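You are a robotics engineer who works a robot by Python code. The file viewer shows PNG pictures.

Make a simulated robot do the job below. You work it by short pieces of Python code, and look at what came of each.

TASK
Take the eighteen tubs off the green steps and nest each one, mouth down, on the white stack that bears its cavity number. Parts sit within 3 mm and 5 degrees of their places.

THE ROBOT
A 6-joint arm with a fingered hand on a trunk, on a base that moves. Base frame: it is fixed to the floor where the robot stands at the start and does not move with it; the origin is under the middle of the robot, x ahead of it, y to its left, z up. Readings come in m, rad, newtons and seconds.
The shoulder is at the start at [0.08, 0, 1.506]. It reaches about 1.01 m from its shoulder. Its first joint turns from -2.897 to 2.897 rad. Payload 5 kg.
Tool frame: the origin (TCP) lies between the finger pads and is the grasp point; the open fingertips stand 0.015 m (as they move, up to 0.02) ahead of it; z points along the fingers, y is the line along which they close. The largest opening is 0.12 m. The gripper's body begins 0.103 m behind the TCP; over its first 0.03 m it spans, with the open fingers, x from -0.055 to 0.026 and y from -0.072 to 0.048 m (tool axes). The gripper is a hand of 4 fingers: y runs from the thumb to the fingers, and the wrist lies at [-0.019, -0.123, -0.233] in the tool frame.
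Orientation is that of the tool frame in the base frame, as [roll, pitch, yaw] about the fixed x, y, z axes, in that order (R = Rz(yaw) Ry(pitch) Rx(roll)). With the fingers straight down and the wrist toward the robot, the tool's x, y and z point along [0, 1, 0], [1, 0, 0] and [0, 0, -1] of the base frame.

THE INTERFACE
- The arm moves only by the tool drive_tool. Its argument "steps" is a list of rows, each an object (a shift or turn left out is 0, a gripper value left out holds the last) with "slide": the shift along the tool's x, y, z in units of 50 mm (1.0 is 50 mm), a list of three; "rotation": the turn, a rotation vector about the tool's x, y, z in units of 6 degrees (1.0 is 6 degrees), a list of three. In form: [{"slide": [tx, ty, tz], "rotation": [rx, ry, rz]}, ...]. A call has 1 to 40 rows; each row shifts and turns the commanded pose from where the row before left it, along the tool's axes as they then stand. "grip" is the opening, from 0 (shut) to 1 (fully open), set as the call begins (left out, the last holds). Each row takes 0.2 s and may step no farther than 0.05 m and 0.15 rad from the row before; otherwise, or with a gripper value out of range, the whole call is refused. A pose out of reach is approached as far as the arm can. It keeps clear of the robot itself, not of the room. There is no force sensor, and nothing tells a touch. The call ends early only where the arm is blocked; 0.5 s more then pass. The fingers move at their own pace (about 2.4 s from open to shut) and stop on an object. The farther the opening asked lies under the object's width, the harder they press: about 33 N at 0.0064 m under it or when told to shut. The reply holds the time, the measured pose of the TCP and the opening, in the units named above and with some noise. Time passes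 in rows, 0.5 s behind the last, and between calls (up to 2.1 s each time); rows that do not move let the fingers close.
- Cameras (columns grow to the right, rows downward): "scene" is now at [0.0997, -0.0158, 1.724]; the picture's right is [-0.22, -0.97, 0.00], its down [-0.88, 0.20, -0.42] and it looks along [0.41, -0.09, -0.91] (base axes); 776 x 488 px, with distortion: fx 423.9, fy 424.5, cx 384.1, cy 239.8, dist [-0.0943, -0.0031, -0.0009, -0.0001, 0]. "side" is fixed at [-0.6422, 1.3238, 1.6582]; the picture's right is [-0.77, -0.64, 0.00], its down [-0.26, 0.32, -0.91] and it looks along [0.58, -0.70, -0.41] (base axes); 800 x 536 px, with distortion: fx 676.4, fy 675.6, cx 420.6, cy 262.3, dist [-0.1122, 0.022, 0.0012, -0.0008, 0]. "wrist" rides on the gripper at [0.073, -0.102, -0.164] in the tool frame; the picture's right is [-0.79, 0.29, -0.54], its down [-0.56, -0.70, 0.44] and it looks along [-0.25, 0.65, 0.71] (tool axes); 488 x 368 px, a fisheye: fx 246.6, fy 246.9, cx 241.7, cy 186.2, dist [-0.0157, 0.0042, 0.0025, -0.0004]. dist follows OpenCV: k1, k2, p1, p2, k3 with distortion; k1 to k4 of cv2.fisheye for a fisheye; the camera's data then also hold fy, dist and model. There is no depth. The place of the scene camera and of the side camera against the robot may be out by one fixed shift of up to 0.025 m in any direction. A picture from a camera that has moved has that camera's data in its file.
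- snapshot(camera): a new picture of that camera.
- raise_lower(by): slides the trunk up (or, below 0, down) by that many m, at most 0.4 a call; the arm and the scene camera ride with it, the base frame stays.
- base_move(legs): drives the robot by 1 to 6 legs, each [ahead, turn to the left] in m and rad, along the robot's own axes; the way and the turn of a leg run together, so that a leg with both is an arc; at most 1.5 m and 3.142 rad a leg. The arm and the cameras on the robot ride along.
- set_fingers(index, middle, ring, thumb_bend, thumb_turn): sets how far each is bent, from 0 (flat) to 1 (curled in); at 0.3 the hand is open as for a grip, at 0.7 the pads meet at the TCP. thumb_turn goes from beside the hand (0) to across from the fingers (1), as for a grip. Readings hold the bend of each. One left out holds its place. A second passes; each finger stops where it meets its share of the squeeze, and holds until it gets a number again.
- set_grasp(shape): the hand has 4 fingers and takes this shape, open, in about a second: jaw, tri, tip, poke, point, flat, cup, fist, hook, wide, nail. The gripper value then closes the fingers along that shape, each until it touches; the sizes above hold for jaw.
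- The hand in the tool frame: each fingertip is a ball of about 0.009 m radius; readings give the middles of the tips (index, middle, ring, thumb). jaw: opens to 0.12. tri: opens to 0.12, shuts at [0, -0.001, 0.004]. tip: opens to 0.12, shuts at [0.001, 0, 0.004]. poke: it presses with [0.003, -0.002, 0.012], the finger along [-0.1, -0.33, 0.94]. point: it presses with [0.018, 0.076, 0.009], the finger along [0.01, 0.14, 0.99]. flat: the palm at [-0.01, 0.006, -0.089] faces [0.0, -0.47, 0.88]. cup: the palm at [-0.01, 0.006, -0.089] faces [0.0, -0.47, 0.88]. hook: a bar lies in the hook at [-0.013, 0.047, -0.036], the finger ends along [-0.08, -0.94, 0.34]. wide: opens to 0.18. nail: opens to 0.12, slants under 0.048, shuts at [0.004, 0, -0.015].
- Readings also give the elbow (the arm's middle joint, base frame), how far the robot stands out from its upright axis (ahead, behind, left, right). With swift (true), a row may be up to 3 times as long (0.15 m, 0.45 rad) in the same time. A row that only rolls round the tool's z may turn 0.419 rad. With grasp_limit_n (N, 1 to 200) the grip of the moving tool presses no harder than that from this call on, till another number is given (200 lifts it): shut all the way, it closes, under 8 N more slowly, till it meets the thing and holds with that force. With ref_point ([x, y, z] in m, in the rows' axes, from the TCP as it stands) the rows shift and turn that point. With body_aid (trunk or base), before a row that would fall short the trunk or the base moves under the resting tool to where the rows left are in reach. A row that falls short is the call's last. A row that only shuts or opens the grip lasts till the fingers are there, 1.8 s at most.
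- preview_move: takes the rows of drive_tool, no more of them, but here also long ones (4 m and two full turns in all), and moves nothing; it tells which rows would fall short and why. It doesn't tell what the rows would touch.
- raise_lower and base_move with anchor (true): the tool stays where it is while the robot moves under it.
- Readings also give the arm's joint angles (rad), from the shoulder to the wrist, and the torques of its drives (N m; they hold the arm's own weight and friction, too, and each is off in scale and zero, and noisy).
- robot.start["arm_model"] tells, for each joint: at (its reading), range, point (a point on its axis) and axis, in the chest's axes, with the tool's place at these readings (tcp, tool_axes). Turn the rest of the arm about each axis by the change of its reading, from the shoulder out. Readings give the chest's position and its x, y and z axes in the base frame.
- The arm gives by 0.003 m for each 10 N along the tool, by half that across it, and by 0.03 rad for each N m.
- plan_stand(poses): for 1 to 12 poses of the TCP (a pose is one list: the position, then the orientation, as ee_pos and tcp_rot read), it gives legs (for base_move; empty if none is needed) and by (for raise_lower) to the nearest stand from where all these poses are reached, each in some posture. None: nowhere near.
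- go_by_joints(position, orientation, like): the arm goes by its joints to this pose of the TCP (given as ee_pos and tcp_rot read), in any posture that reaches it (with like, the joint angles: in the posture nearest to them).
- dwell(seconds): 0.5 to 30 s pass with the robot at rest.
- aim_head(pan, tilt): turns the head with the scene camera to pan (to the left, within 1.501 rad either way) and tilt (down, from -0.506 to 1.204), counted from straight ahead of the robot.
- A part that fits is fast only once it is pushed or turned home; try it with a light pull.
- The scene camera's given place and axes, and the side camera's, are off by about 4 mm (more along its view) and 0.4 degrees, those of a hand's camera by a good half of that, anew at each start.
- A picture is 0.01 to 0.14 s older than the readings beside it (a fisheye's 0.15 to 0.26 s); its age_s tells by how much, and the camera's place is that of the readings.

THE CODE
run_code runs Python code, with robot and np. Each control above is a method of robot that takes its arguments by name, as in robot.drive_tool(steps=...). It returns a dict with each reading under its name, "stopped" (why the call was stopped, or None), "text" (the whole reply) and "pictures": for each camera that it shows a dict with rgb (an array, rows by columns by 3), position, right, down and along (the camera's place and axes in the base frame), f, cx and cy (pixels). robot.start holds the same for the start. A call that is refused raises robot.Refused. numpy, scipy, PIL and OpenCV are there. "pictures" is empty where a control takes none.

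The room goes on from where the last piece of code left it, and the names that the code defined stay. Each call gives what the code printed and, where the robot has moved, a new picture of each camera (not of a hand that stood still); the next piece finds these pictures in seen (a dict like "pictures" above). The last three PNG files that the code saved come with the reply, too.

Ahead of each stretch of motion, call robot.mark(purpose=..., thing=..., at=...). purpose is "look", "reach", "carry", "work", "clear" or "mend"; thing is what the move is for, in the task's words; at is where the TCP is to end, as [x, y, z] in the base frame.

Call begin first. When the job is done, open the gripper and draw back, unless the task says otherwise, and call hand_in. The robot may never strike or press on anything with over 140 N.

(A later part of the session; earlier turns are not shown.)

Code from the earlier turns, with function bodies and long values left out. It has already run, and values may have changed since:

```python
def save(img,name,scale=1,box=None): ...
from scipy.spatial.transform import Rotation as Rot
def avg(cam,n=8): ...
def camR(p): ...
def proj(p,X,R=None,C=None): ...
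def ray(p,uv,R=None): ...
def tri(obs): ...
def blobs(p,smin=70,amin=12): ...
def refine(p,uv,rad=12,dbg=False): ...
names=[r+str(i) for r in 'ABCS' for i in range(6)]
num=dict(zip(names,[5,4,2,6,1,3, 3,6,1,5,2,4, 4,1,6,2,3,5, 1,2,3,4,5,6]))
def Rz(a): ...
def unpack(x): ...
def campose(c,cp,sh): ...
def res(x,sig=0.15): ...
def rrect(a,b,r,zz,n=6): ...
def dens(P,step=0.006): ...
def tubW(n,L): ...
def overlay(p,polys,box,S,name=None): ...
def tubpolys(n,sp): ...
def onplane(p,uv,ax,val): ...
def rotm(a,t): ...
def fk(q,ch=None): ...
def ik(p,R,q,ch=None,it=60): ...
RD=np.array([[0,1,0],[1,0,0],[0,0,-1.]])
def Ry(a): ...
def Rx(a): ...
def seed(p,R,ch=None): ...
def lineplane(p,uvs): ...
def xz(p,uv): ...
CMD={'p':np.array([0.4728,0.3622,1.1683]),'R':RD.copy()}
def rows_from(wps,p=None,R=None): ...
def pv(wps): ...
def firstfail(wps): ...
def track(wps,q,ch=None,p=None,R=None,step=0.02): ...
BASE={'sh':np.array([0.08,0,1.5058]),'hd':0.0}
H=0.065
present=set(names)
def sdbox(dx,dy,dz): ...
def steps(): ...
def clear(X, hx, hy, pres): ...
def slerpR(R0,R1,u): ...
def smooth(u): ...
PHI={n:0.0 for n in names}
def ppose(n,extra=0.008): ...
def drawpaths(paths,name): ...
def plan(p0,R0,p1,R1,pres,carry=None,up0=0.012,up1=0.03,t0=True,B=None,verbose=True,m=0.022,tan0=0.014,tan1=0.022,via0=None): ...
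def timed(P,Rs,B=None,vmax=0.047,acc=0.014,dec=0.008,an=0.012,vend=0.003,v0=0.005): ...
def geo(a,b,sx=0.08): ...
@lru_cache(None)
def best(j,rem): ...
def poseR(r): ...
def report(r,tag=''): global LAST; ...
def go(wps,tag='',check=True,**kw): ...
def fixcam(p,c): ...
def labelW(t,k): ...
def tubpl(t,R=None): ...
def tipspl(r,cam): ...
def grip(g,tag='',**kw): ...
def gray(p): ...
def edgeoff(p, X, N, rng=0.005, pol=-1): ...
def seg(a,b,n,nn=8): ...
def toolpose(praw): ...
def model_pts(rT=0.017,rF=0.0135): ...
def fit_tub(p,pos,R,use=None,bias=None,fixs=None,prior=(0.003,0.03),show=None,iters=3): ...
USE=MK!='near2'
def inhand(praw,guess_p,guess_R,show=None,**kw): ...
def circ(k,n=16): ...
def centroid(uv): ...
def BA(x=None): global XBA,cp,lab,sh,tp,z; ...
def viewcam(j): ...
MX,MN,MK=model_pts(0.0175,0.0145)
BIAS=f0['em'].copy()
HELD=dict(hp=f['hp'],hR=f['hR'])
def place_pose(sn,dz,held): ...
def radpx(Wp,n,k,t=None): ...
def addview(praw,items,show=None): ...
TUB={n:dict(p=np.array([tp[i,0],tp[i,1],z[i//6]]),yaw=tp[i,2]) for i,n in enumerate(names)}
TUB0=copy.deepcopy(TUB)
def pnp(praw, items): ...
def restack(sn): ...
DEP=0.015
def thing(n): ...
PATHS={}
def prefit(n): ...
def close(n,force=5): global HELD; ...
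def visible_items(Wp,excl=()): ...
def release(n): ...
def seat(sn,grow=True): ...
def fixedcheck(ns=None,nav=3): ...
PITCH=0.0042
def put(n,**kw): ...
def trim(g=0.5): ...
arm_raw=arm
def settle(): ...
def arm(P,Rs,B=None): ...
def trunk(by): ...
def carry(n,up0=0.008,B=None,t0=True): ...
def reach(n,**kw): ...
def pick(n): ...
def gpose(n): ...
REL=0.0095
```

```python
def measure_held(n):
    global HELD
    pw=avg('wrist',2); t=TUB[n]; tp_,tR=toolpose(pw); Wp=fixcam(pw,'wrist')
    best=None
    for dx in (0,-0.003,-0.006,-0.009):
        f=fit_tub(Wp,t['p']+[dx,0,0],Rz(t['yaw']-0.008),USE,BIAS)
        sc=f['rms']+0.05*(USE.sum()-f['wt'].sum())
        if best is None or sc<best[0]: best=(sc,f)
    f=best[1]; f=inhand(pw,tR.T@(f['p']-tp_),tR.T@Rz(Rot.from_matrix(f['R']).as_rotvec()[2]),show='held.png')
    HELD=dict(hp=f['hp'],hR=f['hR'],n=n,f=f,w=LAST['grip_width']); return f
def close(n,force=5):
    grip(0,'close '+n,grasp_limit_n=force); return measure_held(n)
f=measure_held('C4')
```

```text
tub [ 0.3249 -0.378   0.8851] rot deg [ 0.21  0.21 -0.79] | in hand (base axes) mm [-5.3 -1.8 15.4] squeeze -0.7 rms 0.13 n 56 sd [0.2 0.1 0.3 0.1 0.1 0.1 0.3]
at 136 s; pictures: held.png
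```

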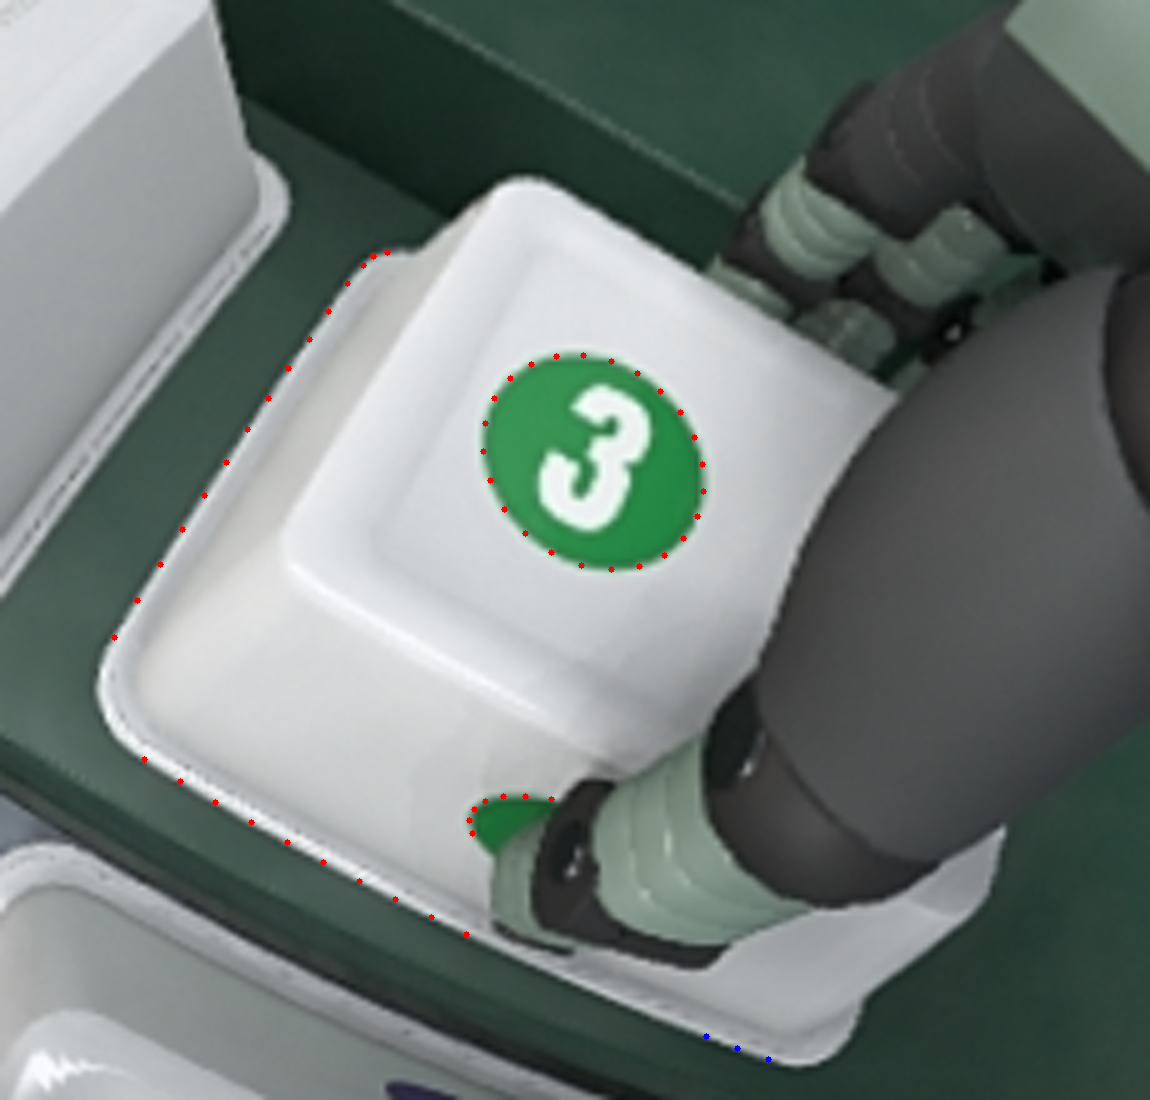

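```python
def carry(n,up0=0.008,B=None,t0=True):
    sn='S%d'%(num[n]-1); present.discard(n)
    p1,R1=place_pose(sn,REL,HELD)
    P,Rs,info=plan(CMD['p'],CMD['R'],p1,R1,present,carry=np.array([0,0,DEP-H]),up0=up0,up1=0.064,B=B,t0=t0); PATHS['c'+n]=(P,Rs,info)
    assert info['clr']>0.012 and info['q6']<1.995 and info['ex']>0.012,info
    w=timed(P,Rs,B)
    if HELD['f']['s']>-0.001: w=[(CMD['p']+[0,0,0.0005],CMD['R'])]+w
    robot.mark(purpose='carry',thing='tub %d to stack %d'%(num[n],num[n]),at=p1.tolist())
    r=go(w,'carry '+n)
    pw=avg('wrist',1)
    f=inhand(pw,HELD['hp'],HELD['hR'],use=np.isin(MK,['T','F','left']),show='held.png')
    print('   slip mm',np.round((f['hp']-HELD['hp'])*1e3,1),'deg',np.round(np.degrees(Rot.from_matrix(f['R']@(f['tR']@HELD['hR']).T).as_rotvec()),1),'off stack mm',np.round((f['p']-TUB[sn]['p'])*1e3,1))
    return f
settle(); trim(0.3)
put('C4'); trim(0.3)
pick('A3'); put('A3'); trim(0.3)
o=fixedcheck(None,2)
```

```text
{'len': 0.54, 'ex': 0.045, 'q6': 1.896, 'd': 0.614, 'rho': 0.075, 'clr': 0.021, 'clr_all': 0.008, 'zmax': 0.995}
carry C4 (19 rows) t 140.2 stopped None pos [0.1847, -0.018, 0.8869] err mm [-0.9 -0.2 -0.6] deg [-0.02 -0.24 -0.07] w 0.0896 chest [-0.0008, -0.0001, 1.5243]
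tub [ 0.1802 -0.0195  0.9018] rot deg [-0.06  0.3  -0.01] | in hand (base axes) mm [-5.6 -1.9 14.5] squeeze -2.4 rms 0.09 n 43 sd [0.2 0.1 0.3 0.1 0.2 0.1 0.3]
   slip mm [-0.3 -0.7  0.5] deg [0.1 0.6 0. ] off stack mm [-0.6  0.1  8.7]
open t 141.5 stopped None pos [0.185, -0.018, 0.887] err mm [-0.6 -0.2 -0.5] deg [-0.09 -0.13  0.01] w 0.1047 chest [-0.0005, -0.0002, 1.5243]
pnp [ 1.  -0.3 -0.1  0.7  1.3 -0.2] res 0.34 9
   SEAT S2 off mm [-0.1  0.2 -0.1] deg [ 0.3 -0.1 -0.2] rms 0.11 n 43.0 | A3F C0T C0F C1T C1F C2T S1T S1F S3T
{'len': 0.598, 'ex': 0.032, 'q6': 1.758, 'd': 0.563, 'rho': 0.075, 'clr': 0.022, 'clr_all': 0.007, 'zmax': 1.025}
reach A3 (19 rows) t 145.8 stopped None pos [0.6281, -0.2, 0.9704] err mm [ 0.8 -1.9 -0.1] deg [0.17 0.1  0.02] w 0.1044 chest [-0.0005, -0.0005, 1.5243]
close A3 t 147.1 stopped None pos [0.6279, -0.2001, 0.9705] err mm [ 0.6 -2.  -0. ] deg [0.11 0.1  0.02] w 0.0907 chest [-0.0004, -0.0004, 1.5243]
   tips [[0.0079, 0.0565, 0.0042], [-0.014, 0.0563, 0.0053], [-0.036, 0.0546, 0.0007], [0.0015, -0.054, 0.0036]]
tub [ 0.6271 -0.1991  0.9854] rot deg [0.17 0.24 1.57] | in hand (base axes) mm [-0.8 -0.5 14.7] squeeze -2.7 rms 0.1 n 56 sd [0.2 0.1 0.2 0.1 0.1 0.1 0.2]
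{'len': 0.671, 'ex': 0.071, 'q6': 1.755, 'd': 0.676, 'rho': 0.441, 'clr': 0.022, 'clr_all': 0.008, 'zmax': 1.015}
carry A3 (20 rows) t 151.6 stopped None pos [0.1815, -0.5586, 0.885] err mm [-0.2  0.1  1. ] deg [-0.14 -0.1  -0.22] w 0.0908 chest [-0.0007, -0.0005, 1.5243]
tub [ 0.1808 -0.5592  0.8997] rot deg [0.42 0.7  0.01] | in hand (base axes) mm [-1.3 -0.8 14.1] squeeze -3.2 rms 0.11 n 43 sd [0.2 0.1 0.3 0.1 0.2 0.1 0.3]
   slip mm [-0.4 -0.8  0.2] deg [0.7 0.9 0.1] off stack mm [-0.5 -0.1 10.9]
open t 152.7 stopped None pos [0.1817, -0.5604, 0.8849] err mm [-0.  -1.7  0.9] deg [-0.14 -0.1  -0.1 ] w 0.1061 chest [-0.0004, -0.0006, 1.5243]
pnp [ 1.8  1.2 -0.2 -0.3  1.4 -1.2] res 0.13 5
   SEAT S5 off mm [-0.7  0.1  0.7] deg [ 0.2 -0.2 -0.1] rms 0.09 n 43.0 | B5T B5F C3F S4T S4F
side S0 n=2  T: [-0.12  0.14] px (as height -0.3 mm) F: [-0.19  0.2 ] px (as height -0.5 mm)
side S1 n=2  T: [0.05 0.23] px (as height -0.6 mm) F: [0.04 0.16] px (as height -0.4 mm)
side S2 n=3  T: [-0.09  0.27] px (as height -0.8 mm) F: [-0.17  0.27] px (as height -0.8 mm)
side S3 n=1  T: [ 0.05 -0.  ] px (as height 0.0 mm) F: [0.01 0.12] px (as height -0.4 mm)
side S4 n=3  T: [-0.18  0.08] px (as height -0.3 mm)
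scene S4 n=3  T: [-0.3  -0.16] px (as height -1.0 mm) F: [-0.33 -0.1 ] px (as height -1.5 mm)
scene S5 n=2  T: [-0.2  -0.11] px (as height -0.5 mm) F: [-0.69  0.27] px (as height -2.9 mm)
at 153 s; pictures: scene, wrist, side, held.png, seat.png
```

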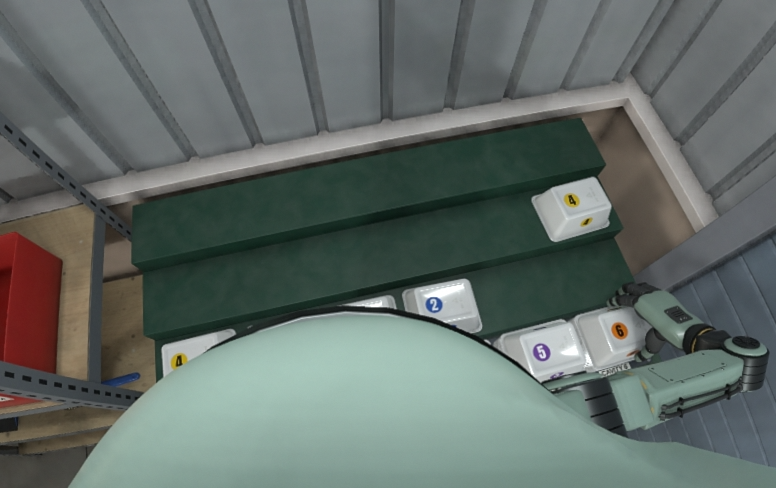

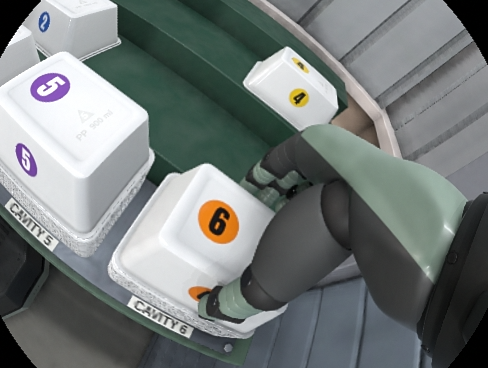

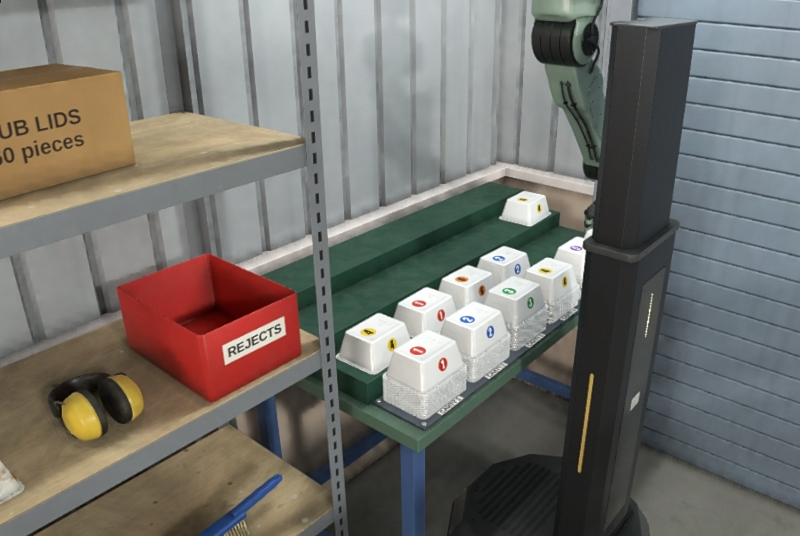

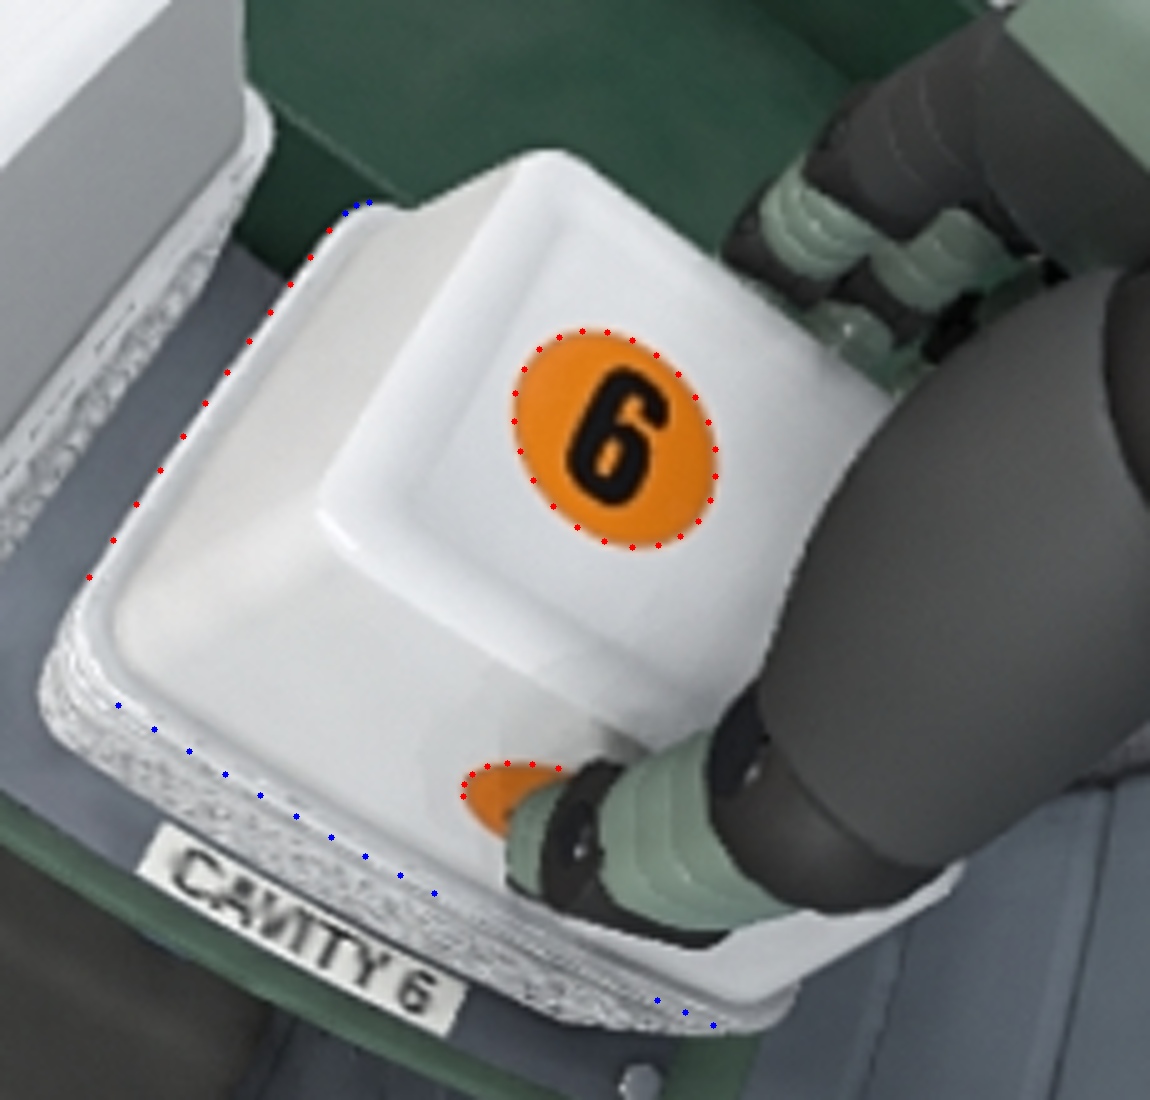

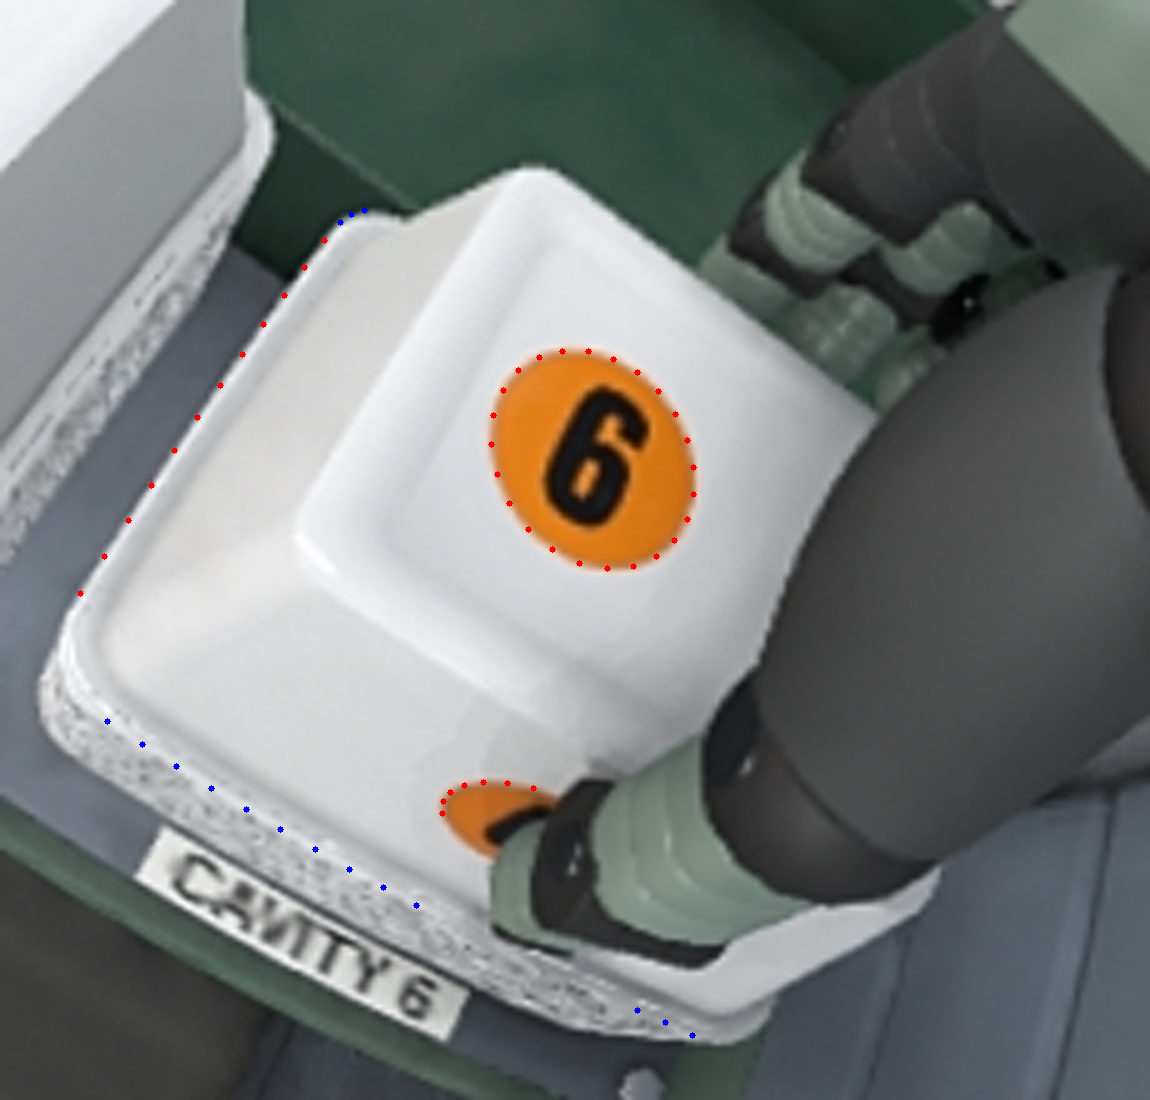

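```python
for sn in names[18:]:
    k=round((TUB[sn]['p'][2]-TUB0[sn]['p'][2])/PITCH); TUB[sn]['p'][2]=TUB0[sn]['p'][2]+k*0.00405
PITCH=0.00405
PHI['B5']=-4; PHI['C3']=3
for n in ('B5','C3'):
    p,R=gpose(n); print(n,{k:np.round(v,3) for k,v in arm_raw(p[None],R[None]).items()})
pick('B5'); put('B5'); trim(0.3)
pick('C3'); put('C3'); trim(0.3)
```

```text
B5 {'ex': array([0.211]), 'ez': array([1.248]), 'q6': array([1.156]), 'd': array([0.731]), 'rho': array([0.63]), 'hd': array([-1.12]), 'al': array([0.828])}
C3 {'ex': array([0.041]), 'ez': array([1.124]), 'q6': array([1.348]), 'd': array([0.496]), 'rho': array([0.26]), 'hd': array([-1.067]), 'al': array([-0.201])}
{'len': 0.373, 'ex': 0.071, 'q6': 1.594, 'd': 0.717, 'rho': 0.581, 'clr': 0.022, 'clr_all': 0.012, 'zmax': 0.972}
reach B5 (14 rows) t 156.0 stopped None pos [0.4773, -0.5559, 0.9181] err mm [ 0.3  0.2 -2.3] deg [ 0.15  0.22 -0.22] w 0.1062 chest [-0.0004, -0.0006, 1.5243]
close B5 t 157.1 stopped None pos [0.4771, -0.5559, 0.9184] err mm [ 0.1  0.2 -2. ] deg [ 0.15  0.22 -0.22] w 0.094 chest [-0.0005, -0.0006, 1.5243]
   tips [[0.0081, 0.0556, 0.0048], [-0.0142, 0.0541, 0.0052], [-0.0364, 0.051, 0.0003], [0.0006, -0.0583, 0.0032]]
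tub [ 0.4735 -0.5567  0.9353] rot deg [0.2 0.2 2.5] | in hand (base axes) mm [-3.8 -0.9 15.3] squeeze -0.6 rms 0.13 n 56 sd [0.2 0.1 0.2 0.1 0.1 0.1 0.2]
{'len': 0.564, 'ex': 0.071, 'q6': 1.805, 'd': 0.727, 'rho': 0.205, 'clr': 0.03, 'clr_all': 0.008, 'zmax': 0.988}
carry B5 (19 rows) t 161.4 stopped None pos [0.1841, -0.1985, 0.8833] err mm [-0.2  0.1  0.1] deg [-0.16 -0.03 -0.16] w 0.089 chest [-0.0008, -0.0002, 1.5243]
tub [ 0.181  -0.1987  0.8972] rot deg [ 0.27  1.23 -0.11] | in hand (base axes) mm [-3.5 -0.6 14. ] squeeze -1.2 rms 0.11 n 43 sd [0.2 0.1 0.3 0.1 0.2 0.1 0.3]
   slip mm [ 0.1 -0.   1. ] deg [ 0.4  1.4 -0.1] off stack mm [0.1 0.6 8.5]
open t 162.8 stopped None pos [0.1846, -0.199, 0.8834] err mm [ 0.3 -0.4  0.2] deg [-0.15 -0.14 -0.15] w 0.1047 chest [-0.0005, -0.0003, 1.5243]
pnp [ 1.6 -0.6  0.4  0.8  1.8 -1.5] res 0.28 6
   SEAT S3 off mm [-0.5  0.3  0.5] deg [ 0.6  0.  -0.3] rms 0.19 n 43.0 | C2T C2F C3T S2T S4T S5T
{'len': 0.224, 'ex': 0.04, 'q6': 1.682, 'd': 0.473, 'rho': 0.205, 'clr': 0.029, 'clr_all': 0.009, 'zmax': 0.938}
reach C3 (11 rows) t 165.4 stopped None pos [0.3294, -0.1968, 0.8699] err mm [0.7 0.7 0. ] deg [ 0.04 -0.03 -0.06] w 0.1039 chest [-0.0005, -0.0003, 1.5243]
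close C3 t 166.7 stopped None pos [0.3295, -0.1968, 0.8703] err mm [0.8 0.7 0.4] deg [ 0.04  0.03 -0.06] w 0.0909 chest [-0.0005, -0.0003, 1.5243]
   tips [[0.0064, 0.0564, 0.0048], [-0.0136, 0.0559, 0.0045], [-0.0359, 0.0554, 0.0004], [-0.0001, -0.0533, 0.0032]]
tub [ 0.3287 -0.1968  0.8849] rot deg [ 0.22  0.21 -2.88] | in hand (base axes) mm [-0.5 -0.7 15.2] squeeze -2.7 rms 0.11 n 56 sd [0.2 0.1 0.3 0.1 0.1 0.1 0.2]
{'len': 0.886, 'ex': 0.031, 'q6': 1.733, 'd': 0.489, 'rho': 0.127, 'clr': 0.03, 'clr_all': 0.008, 'zmax': 1.05}
carry C3 (26 rows) t 172.5 stopped None pos [0.1794, 0.1616, 0.8891] err mm [-1.1  0.7  1.8] deg [-0.12 -0.05  0.11] w 0.0864 chest [-0.0008, -0.0004, 1.5243]
tub [0.1802 0.1618 0.9028] rot deg [ 0.25  0.94 -0.01] | in hand (base axes) mm [-0.4 -1.2 14.5] squeeze -3.0 rms 0.1 n 43 sd [0.2 0.1 0.3 0.1 0.2 0.1 0.4]
   slip mm [-0.6 -0.2  0.4] deg [ 0.4  1.2 -0.1] off stack mm [-0.1  1.6 10.1]
open t 173.8 stopped None pos [0.1798, 0.1614, 0.8889] err mm [-0.7  0.5  1.6] deg [-0.07 -0.04  0.11] w 0.1035 chest [-0.0005, -0.0004, 1.5243]
pnp [ 0.7 -1.2 -0.2  1.4  1.1  0.8] res 0.49 6
   SEAT S1 off mm [-0.4  0.   0.1] deg [ 0.4 -0.  -0.1] rms 0.11 n 43.0 | C0T C0F C1T S0T S0F S2T
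at 174 s; pictures: scene, wrist, side, held.png, seat.png
```

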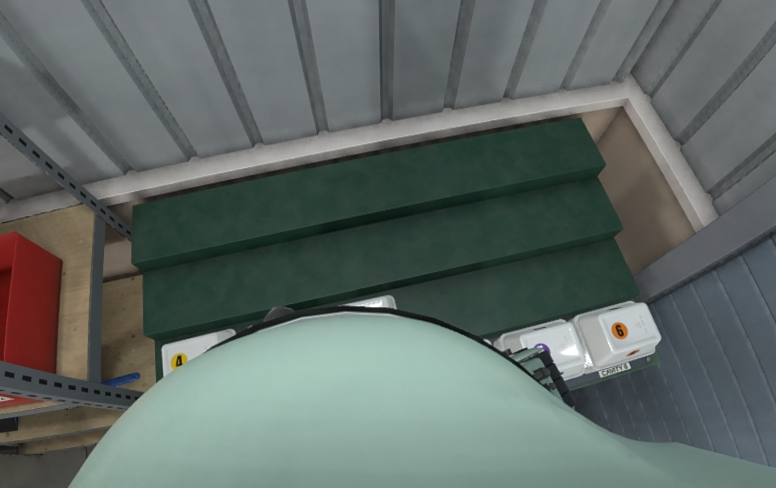

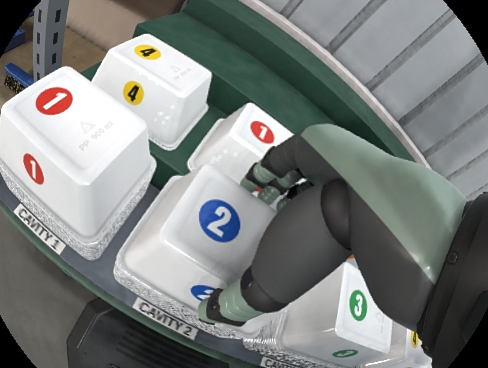

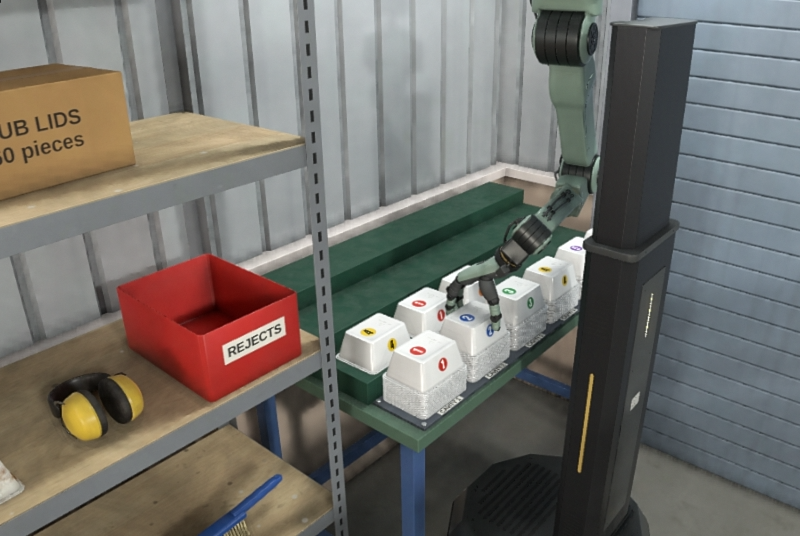

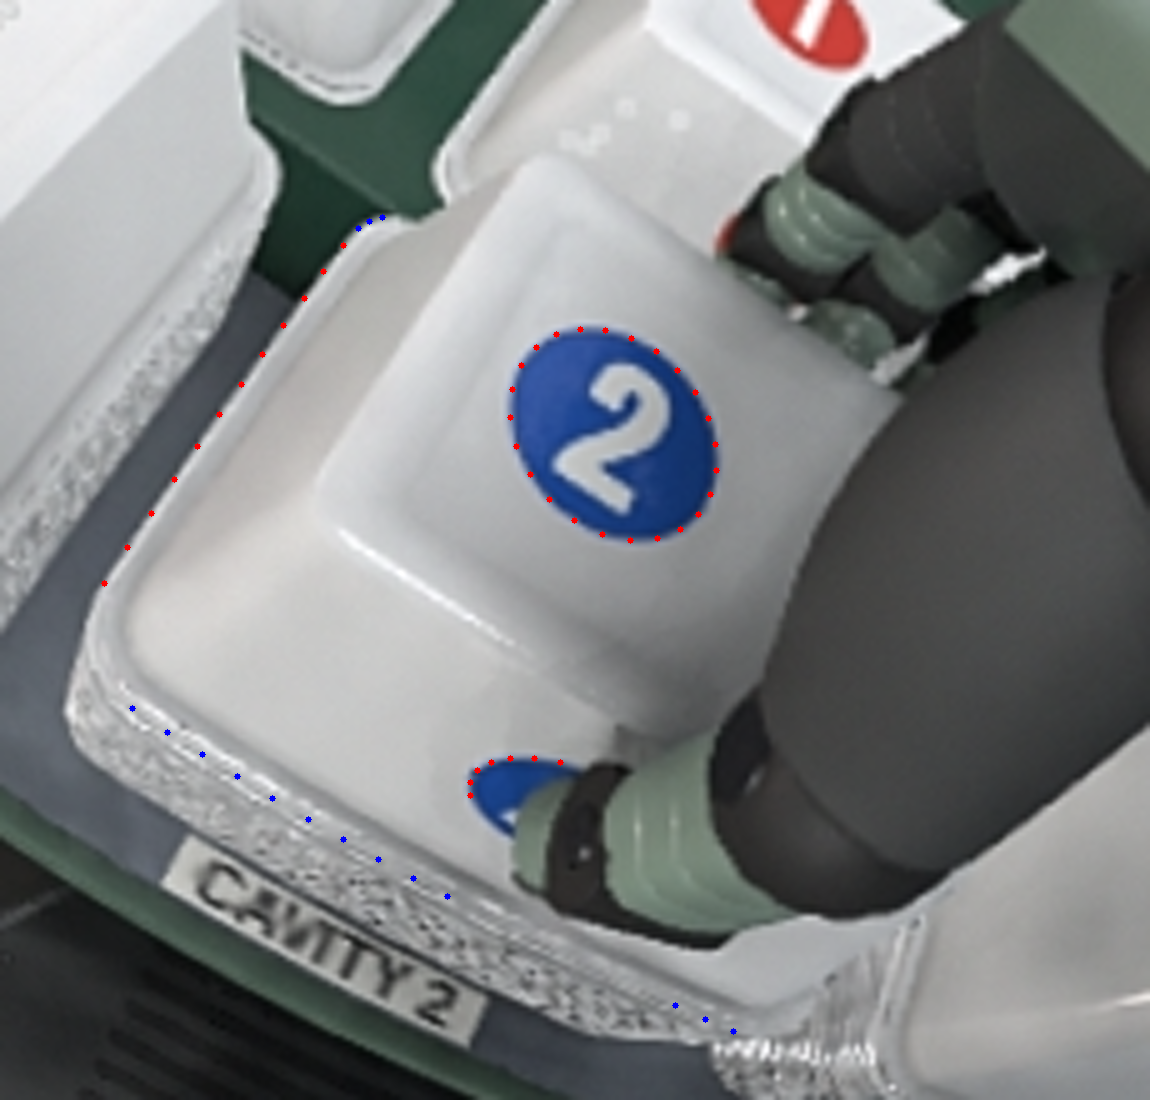

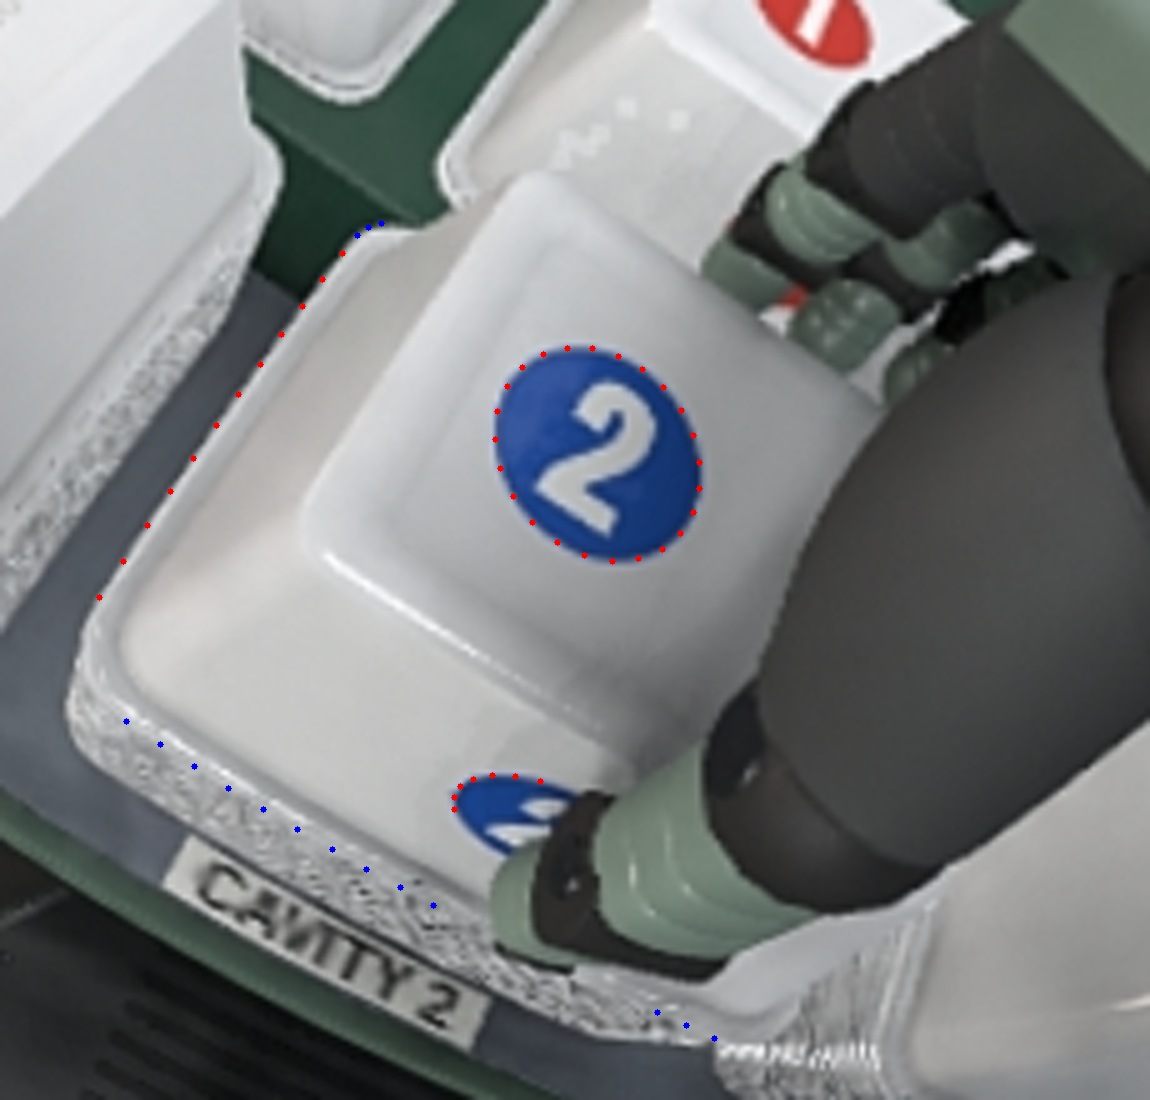

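```python
S=fixcam(avg('side',3),'side')
pl=[]
for zz in (0.0,0.25,0.6,1.0):
    pl.append((dens(np.array([[-0.30,0.33,zz],[-0.30,-0.33,zz],[-0.48,-0.33,zz],[-0.48,0.33,zz]]),0.02),(255,255,0) if zz<0.5 else (255,0,0)))
    print(zz,np.round(proj(S,pl[-1][0][[0,33,42,75]])))
overlay(S,pl,(400,0,800,536),2.5,'a.png')
DB=0.17
B2={'sh':BASE['sh']+[-DB,0,0],'hd':0.0}
for n in ('C1','C0','C2'):
    p,R=gpose(n); s=TUB['S%d'%(num[n]-1)]['p']+[0,0,-0.005]
    print(n,{k:np.round(v,3) for k,v in arm_raw(np.array([p,p+[0,0,0.09],s,s+[0,0,0.09]]),np.array([R]*4),B2).items()})
print(LAST['text'])
```

```text
0.0 [[579. 718.]
 [681. 554.]
 [738. 582.]
 [647. 763.]]
0.25 [[592. 655.]
 [696. 494.]
 [757. 520.]
 [666. 700.]]
0.6 [[613. 546.]
 [719. 396.]
 [787. 420.]
 [699. 590.]]
1.0 [[642. 380.]
 [748. 261.]
 [825. 281.]
 [746. 419.]]
C1 {'ex': array([0.065, 0.073, 0.083, 0.089]), 'ez': array([1.116, 1.115, 1.115, 1.116]), 'q6': array([1.053, 1.31 , 1.399, 1.623]), 'd': array([0.532, 0.464, 0.533, 0.469]), 'rho': array([0.325, 0.325, 0.349, 0.349]), 'hd': array([0.426, 0.426, 1.133, 1.133]), 'al': array([-0.041, -0.02 ,  0.017,  0.049])}
C0 {'ex': array([0.142, 0.146, 0.04 , 0.046]), 'ez': array([1.126, 1.127, 1.122, 1.12 ]), 'q6': array([1.168, 1.402, 1.347, 1.58 ]), 'd': array([0.604, 0.545, 0.485, 0.413]), 'rho': array([0.432, 0.432, 0.269, 0.269]), 'hd': array([ 0.817,  0.817, -0.984, -0.984]), 'al': array([ 0.225,  0.239, -0.18 , -0.149])}
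C2 {'ex': array([0.037, 0.045, 0.147, 0.144]), 'ez': array([1.118, 1.117, 1.217, 1.205]), 'q6': array([1.003, 1.269, 1.287, 1.53 ]), 'd': array([0.516, 0.446, 0.722, 0.675]), 'rho': array([0.299, 0.299, 0.598, 0.598]), 'hd': array([-0.135, -0.135, -1.32 , -1.32 ]), 'al': array([-0.106, -0.086,  0.721,  0.677])}
time_s: 173.8
ee_pos: [0.1798, 0.1614, 0.8889]
tcp_rot: [3.136, -0.046, 1.614]
grip_width: 0.1035
shape: jaw
bend: [0.35, 0.35, 0.35, 0.36, 0.98]
fingertips: [[0.0089, 0.0611, 0.0051], [-0.0155, 0.0614, 0.0051], [-0.036, 0.0619, 0.0002], [-0.0003, -0.0628, 0.0033]]
joint angles: [-1.742, -0.632, 0.0, 2.157, -0.651, -1.576, 1.726]
joint torques: [1.41, -2.53, -1.16, 7.19, -1.62, -0.22, 0.07]
elbow: [0.1161, -0.2063, 1.1719]
joints allow a turn about the tool's z of: [0.698, -0.524]
trunk travel left (down, up): [-0.805, 0.035]
robot x, y, heading: [-0.0007, 0.0011, 0.007]
stands out: [0.296, 0.296, 0.338, 0.338]
chest position: [-0.0005, -0.0004, 1.5243]
chest axes: [[1.0, 0.0, 0.0], [0.0, 1.0, 0.0], [0.0, 0.0, 1.0]]
head pan, tilt: [-0.225, 1.138]
at 174 s; pictures: a.png
```

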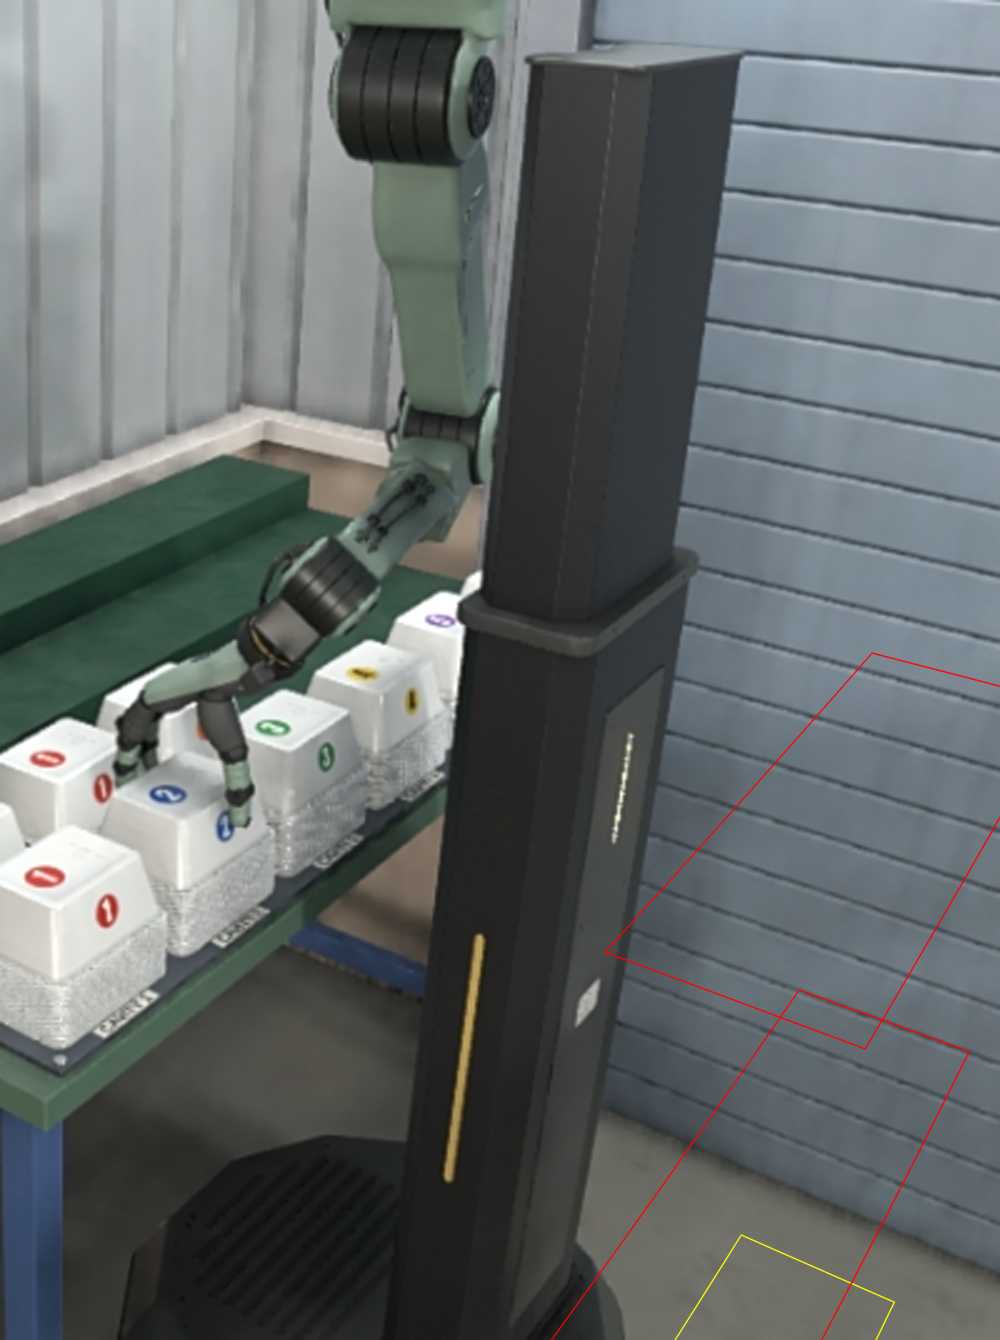

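```python
pg,Rg=gpose('C1')
ph=np.array([0.322,0.225,0.955])
P,Rs,info=plan(ph,Rg,CMD['p'],CMD['R'],present,up0=0,up1=0.018,t0=False,tan1=0.018)
w=timed(P[::-1],Rs[::-1],dec=0.012); print(np.round([a for a,b in w],3))
robot.mark(purpose='reach',thing=thing('C1'),at=pg.tolist())
r=go(w,'toward C1')
r=robot.base_move(legs=[[-DB,0.0]],anchor=True); report(r,'base'); print(r['text'])
pw=avg('wrist',2); Wq=fixcam(pw,'wrist'); it=visible_items(Wq); print(it)
for x in it.split():
    c,rd=radpx(Wq,x[:2],x[2]); print(x,np.round(np.array(refine(Wq,c,rd*1.25+3))-c,1))
```

```text
{'len': 0.191, 'ex': 0.027, 'q6': 1.63, 'd': 0.41, 'rho': 0.128, 'clr': 0.026, 'clr_all': 0.012, 'zmax': 0.955}
[[0.18  0.161 0.9  ]
 [0.184 0.163 0.918]
 [0.199 0.172 0.93 ]
 [0.227 0.19  0.94 ]
 [0.263 0.211 0.948]
 [0.293 0.22  0.952]
 [0.313 0.224 0.954]
 [0.322 0.225 0.955]]
toward C1 (8 rows) t 175.9 stopped None pos [0.3226, 0.2262, 0.9545] err mm [ 0.6  1.2 -0.5] deg [0.16 0.21 0.12] w 0.1035 chest [-0.0004, -0.0001, 1.5243]
base t 179.8 stopped None pos [0.3231, 0.2269, 0.9534] err mm [ 1.1  1.9 -1.6] deg [0.06 0.04 0.29] w 0.1035 chest [-0.1702, -0.0009, 1.5255]
time_s: 179.8
ee_pos: [0.3231, 0.2269, 0.9534]
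tcp_rot: [-3.141, -0.001, 1.615]
grip_width: 0.1035
shape: jaw
bend: [0.35, 0.35, 0.35, 0.36, 0.98]
fingertips: [[0.0089, 0.0611, 0.0051], [-0.0155, 0.0614, 0.0051], [-0.036, 0.0619, 0.0002], [-0.0003, -0.0628, 0.0033]]
joint angles: [-0.604, -0.049, 0.0, 1.944, -0.332, -1.339, 0.548]
joint torques: [1.0, 12.53, -1.37, 8.4, -0.87, 1.25, 0.09]
elbow: [-0.0761, 0.0114, 1.1128]
trunk travel left (down, up): [-0.804, 0.036]
robot x, y, heading: [-0.1717, -0.002, 0.004]
stands out: [0.583, 0.296, 0.338, 0.338]
chest position: [-0.1702, -0.0009, 1.5255]
chest axes: [[1.0, 0.0014, -0.0001], [-0.0014, 1.0, -0.0001], [0.0001, 0.0001, 1.0]]
head pan, tilt: [-0.225, 1.138]
C0T C0F C2T
C0T [-0.6 -0.2]
C0F [-0.4  0. ]
C2T [0.3 0.3]
at 180 s; pictures: scene, wrist, side
```

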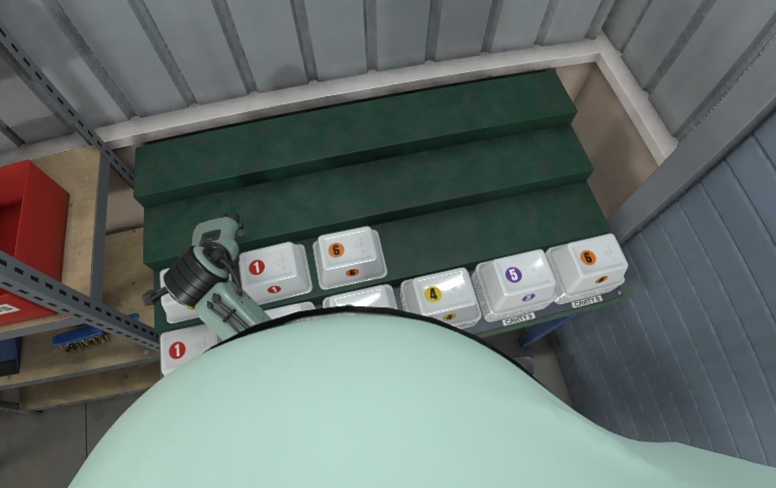

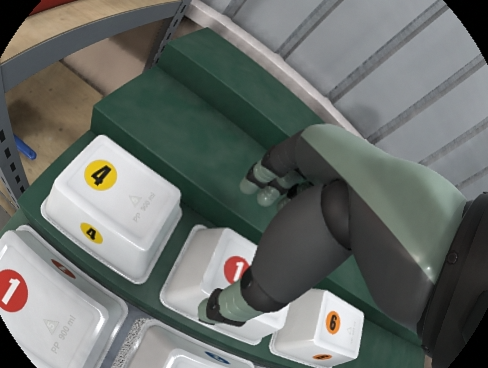

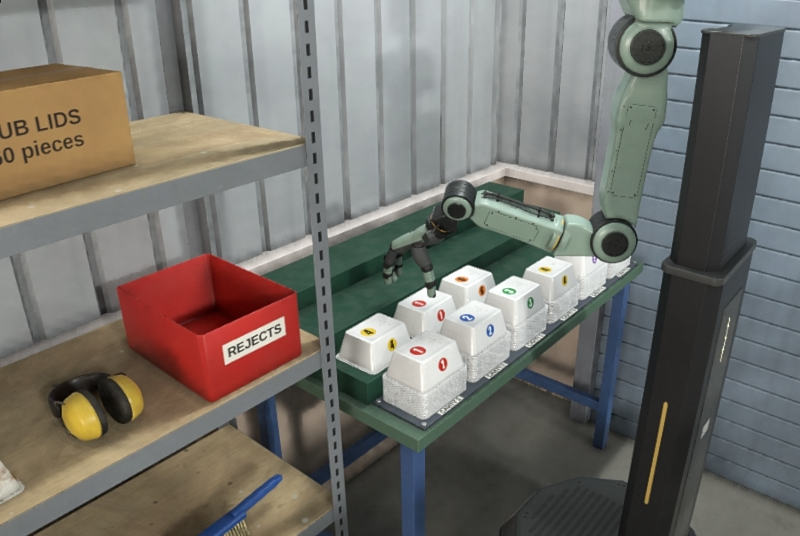

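```python
BASE['sh']=np.array(LAST['chest position'])+[0.08,0,0]; BASE['hd']=0.0014
trim(0.8)
pg,Rg=gpose('C1')
P,Rs,info=plan(CMD['p'],CMD['R'],pg,Rg,present,up0=0,up1=0.028,t0=False,tan1=0.025)
w=timed(P,Rs); print(np.round([a for a,b in w],3))
robot.mark(purpose='reach',thing=thing('C1'),at=pg.tolist())
r=go(w,'reach C1'); assert r['stopped'] is None and np.abs(np.array(r['ee_pos'])-CMD['p']).max()<0.004
f=close('C1'); assert 0.086<HELD['w']<0.098 and f['rms']<0.6
settle(); put('C1'); trim(0.3)
pick('C0'); put('C0'); trim(0.3)
```

```text
{'len': 0.125, 'ex': 0.065, 'q6': 1.337, 'd': 0.512, 'rho': 0.326, 'clr': 0.013, 'clr_all': 0.013, 'zmax': 0.954}
[[0.324 0.215 0.951]
 [0.326 0.192 0.943]
 [0.327 0.17  0.93 ]
 [0.328 0.16  0.912]
 [0.328 0.158 0.891]
 [0.328 0.158 0.877]
 [0.328 0.158 0.87 ]]
reach C1 (7 rows) t 181.5 stopped None pos [0.3277, 0.1592, 0.8707] err mm [-0.5  0.8  0.8] deg [0.23 0.1  0.23] w 0.1035 chest [-0.1702, -0.0009, 1.5255]
close C1 t 182.8 stopped None pos [0.3276, 0.1592, 0.871] err mm [-0.6  0.8  1.1] deg [0.23 0.04 0.23] w 0.0902 chest [-0.1702, -0.0009, 1.5255]
   tips [[0.008, 0.0548, 0.0052], [-0.0142, 0.056, 0.0052], [-0.0354, 0.0527, -0.0002], [0.0, -0.0534, 0.0047]]
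tub [0.3255 0.1591 0.8848] rot deg [0.07 0.25 1.14] | in hand (base axes) mm [-1.3 -0.2 14.9] squeeze -3.3 rms 0.1 n 56 sd [0.2 0.1 0.2 0.1 0.1 0.1 0.2]
{'len': 0.386, 'ex': 0.064, 'q6': 1.595, 'd': 0.527, 'rho': 0.316, 'clr': 0.02, 'clr_all': 0.008, 'zmax': 0.991}
carry C1 (15 rows) t 186.3 stopped None pos [0.1797, 0.3409, 0.8895] err mm [-1.1  0.5  1.9] deg [0.35 0.12 0.26] w 0.0859 chest [-0.1701, -0.0009, 1.5255]
tub [0.179  0.3403 0.9032] rot deg [ 1.05 -0.15  0.3 ] | in hand (base axes) mm [-1.1 -0.5 14.9] squeeze -3.4 rms 0.1 n 43 sd [0.2 0.1 0.3 0.1 0.2 0.1 0.3]
   slip mm [-0.3 -0.1 -0.2] deg [ 0.8 -0.1 -0. ] off stack mm [-0.9  0.1 10.4]
open t 187.8 stopped None pos [0.1797, 0.341, 0.8894] err mm [-1.1  0.6  1.8] deg [0.35 0.12 0.26] w 0.1043 chest [-0.1702, -0.0009, 1.5255]
pnp [-0.2 -0.7 -0.1  0.1  0.1 -2. ] res 0.04 3
   SEAT S0 off mm [-0.4 -0.4 -0. ] deg [ 0.3  0.3 -0.1] rms 0.09 n 43.0 | C0T S1T S1F
{'len': 0.225, 'ex': 0.084, 'q6': 1.477, 'd': 0.586, 'rho': 0.351, 'clr': 0.023, 'clr_all': 0.012, 'zmax': 0.937}
reach C0 (11 rows) t 190.4 stopped None pos [0.3289, 0.3399, 0.8698] err mm [ 0.9  0.  -0.1] deg [ 0.17  0.04 -0.07] w 0.104 chest [-0.17, -0.0007, 1.5255]
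close C0 t 191.5 stopped None pos [0.3277, 0.3402, 0.8704] err mm [-0.3  0.3  0.5] deg [ 0.23  0.04 -0.07] w 0.0913 chest [-0.1703, -0.0009, 1.5255]
   tips [[0.0064, 0.0528, 0.0048], [-0.015, 0.0549, 0.0053], [-0.0355, 0.051, 0.0003], [-0.0006, -0.0567, 0.0021]]
tub [0.3233 0.3403 0.8857] rot deg [0.08 0.16 1.58] | in hand (base axes) mm [-4.4  0.2 15.9] squeeze -2.0 rms 0.14 n 56 sd [0.2 0.1 0.3 0.1 0.1 0.1 0.2]
{'len': 0.705, 'ex': 0.032, 'q6': 1.512, 'd': 0.6, 'rho': 0.265, 'clr': 0.021, 'clr_all': 0.008, 'zmax': 0.998}
carry C0 (20 rows) t 196.1 stopped None pos [0.1839, -0.2002, 0.8858] err mm [-1.  -0.5 -0.9] deg [0.25 0.19 0.07] w 0.0879 chest [-0.1704, -0.0009, 1.5255]
tub [ 0.1811 -0.1993  0.9   ] rot deg [ 0.23  0.2  -0.07] | in hand (base axes) mm [-3.6 -0.2 14.5] squeeze -1.2 rms 0.1 n 43 sd [0.2 0.1 0.3 0.1 0.2 0.1 0.3]
   slip mm [-0.4  0.4  1. ] deg [ 0.1  0.2 -0.2] off stack mm [0.2 0.1 7.3]
open t 197.2 stopped None pos [0.1839, -0.2012, 0.8852] err mm [-1.  -1.5 -1.5] deg [0.13 0.19 0.07] w 0.1042 chest [-0.1701, -0.001, 1.5255]
pnp [ 0.4  0.3 -0.5  1.6  1.6 -2.1] res 0.27 4
   SEAT S3 off mm [-0.4  0.1  0.5] deg [ 0.2 -0.1 -0.2] rms 0.08 n 43.0 | C2T C2F S2T S4T
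at 197 s; pictures: scene, wrist, side, held.png, seat.png
```

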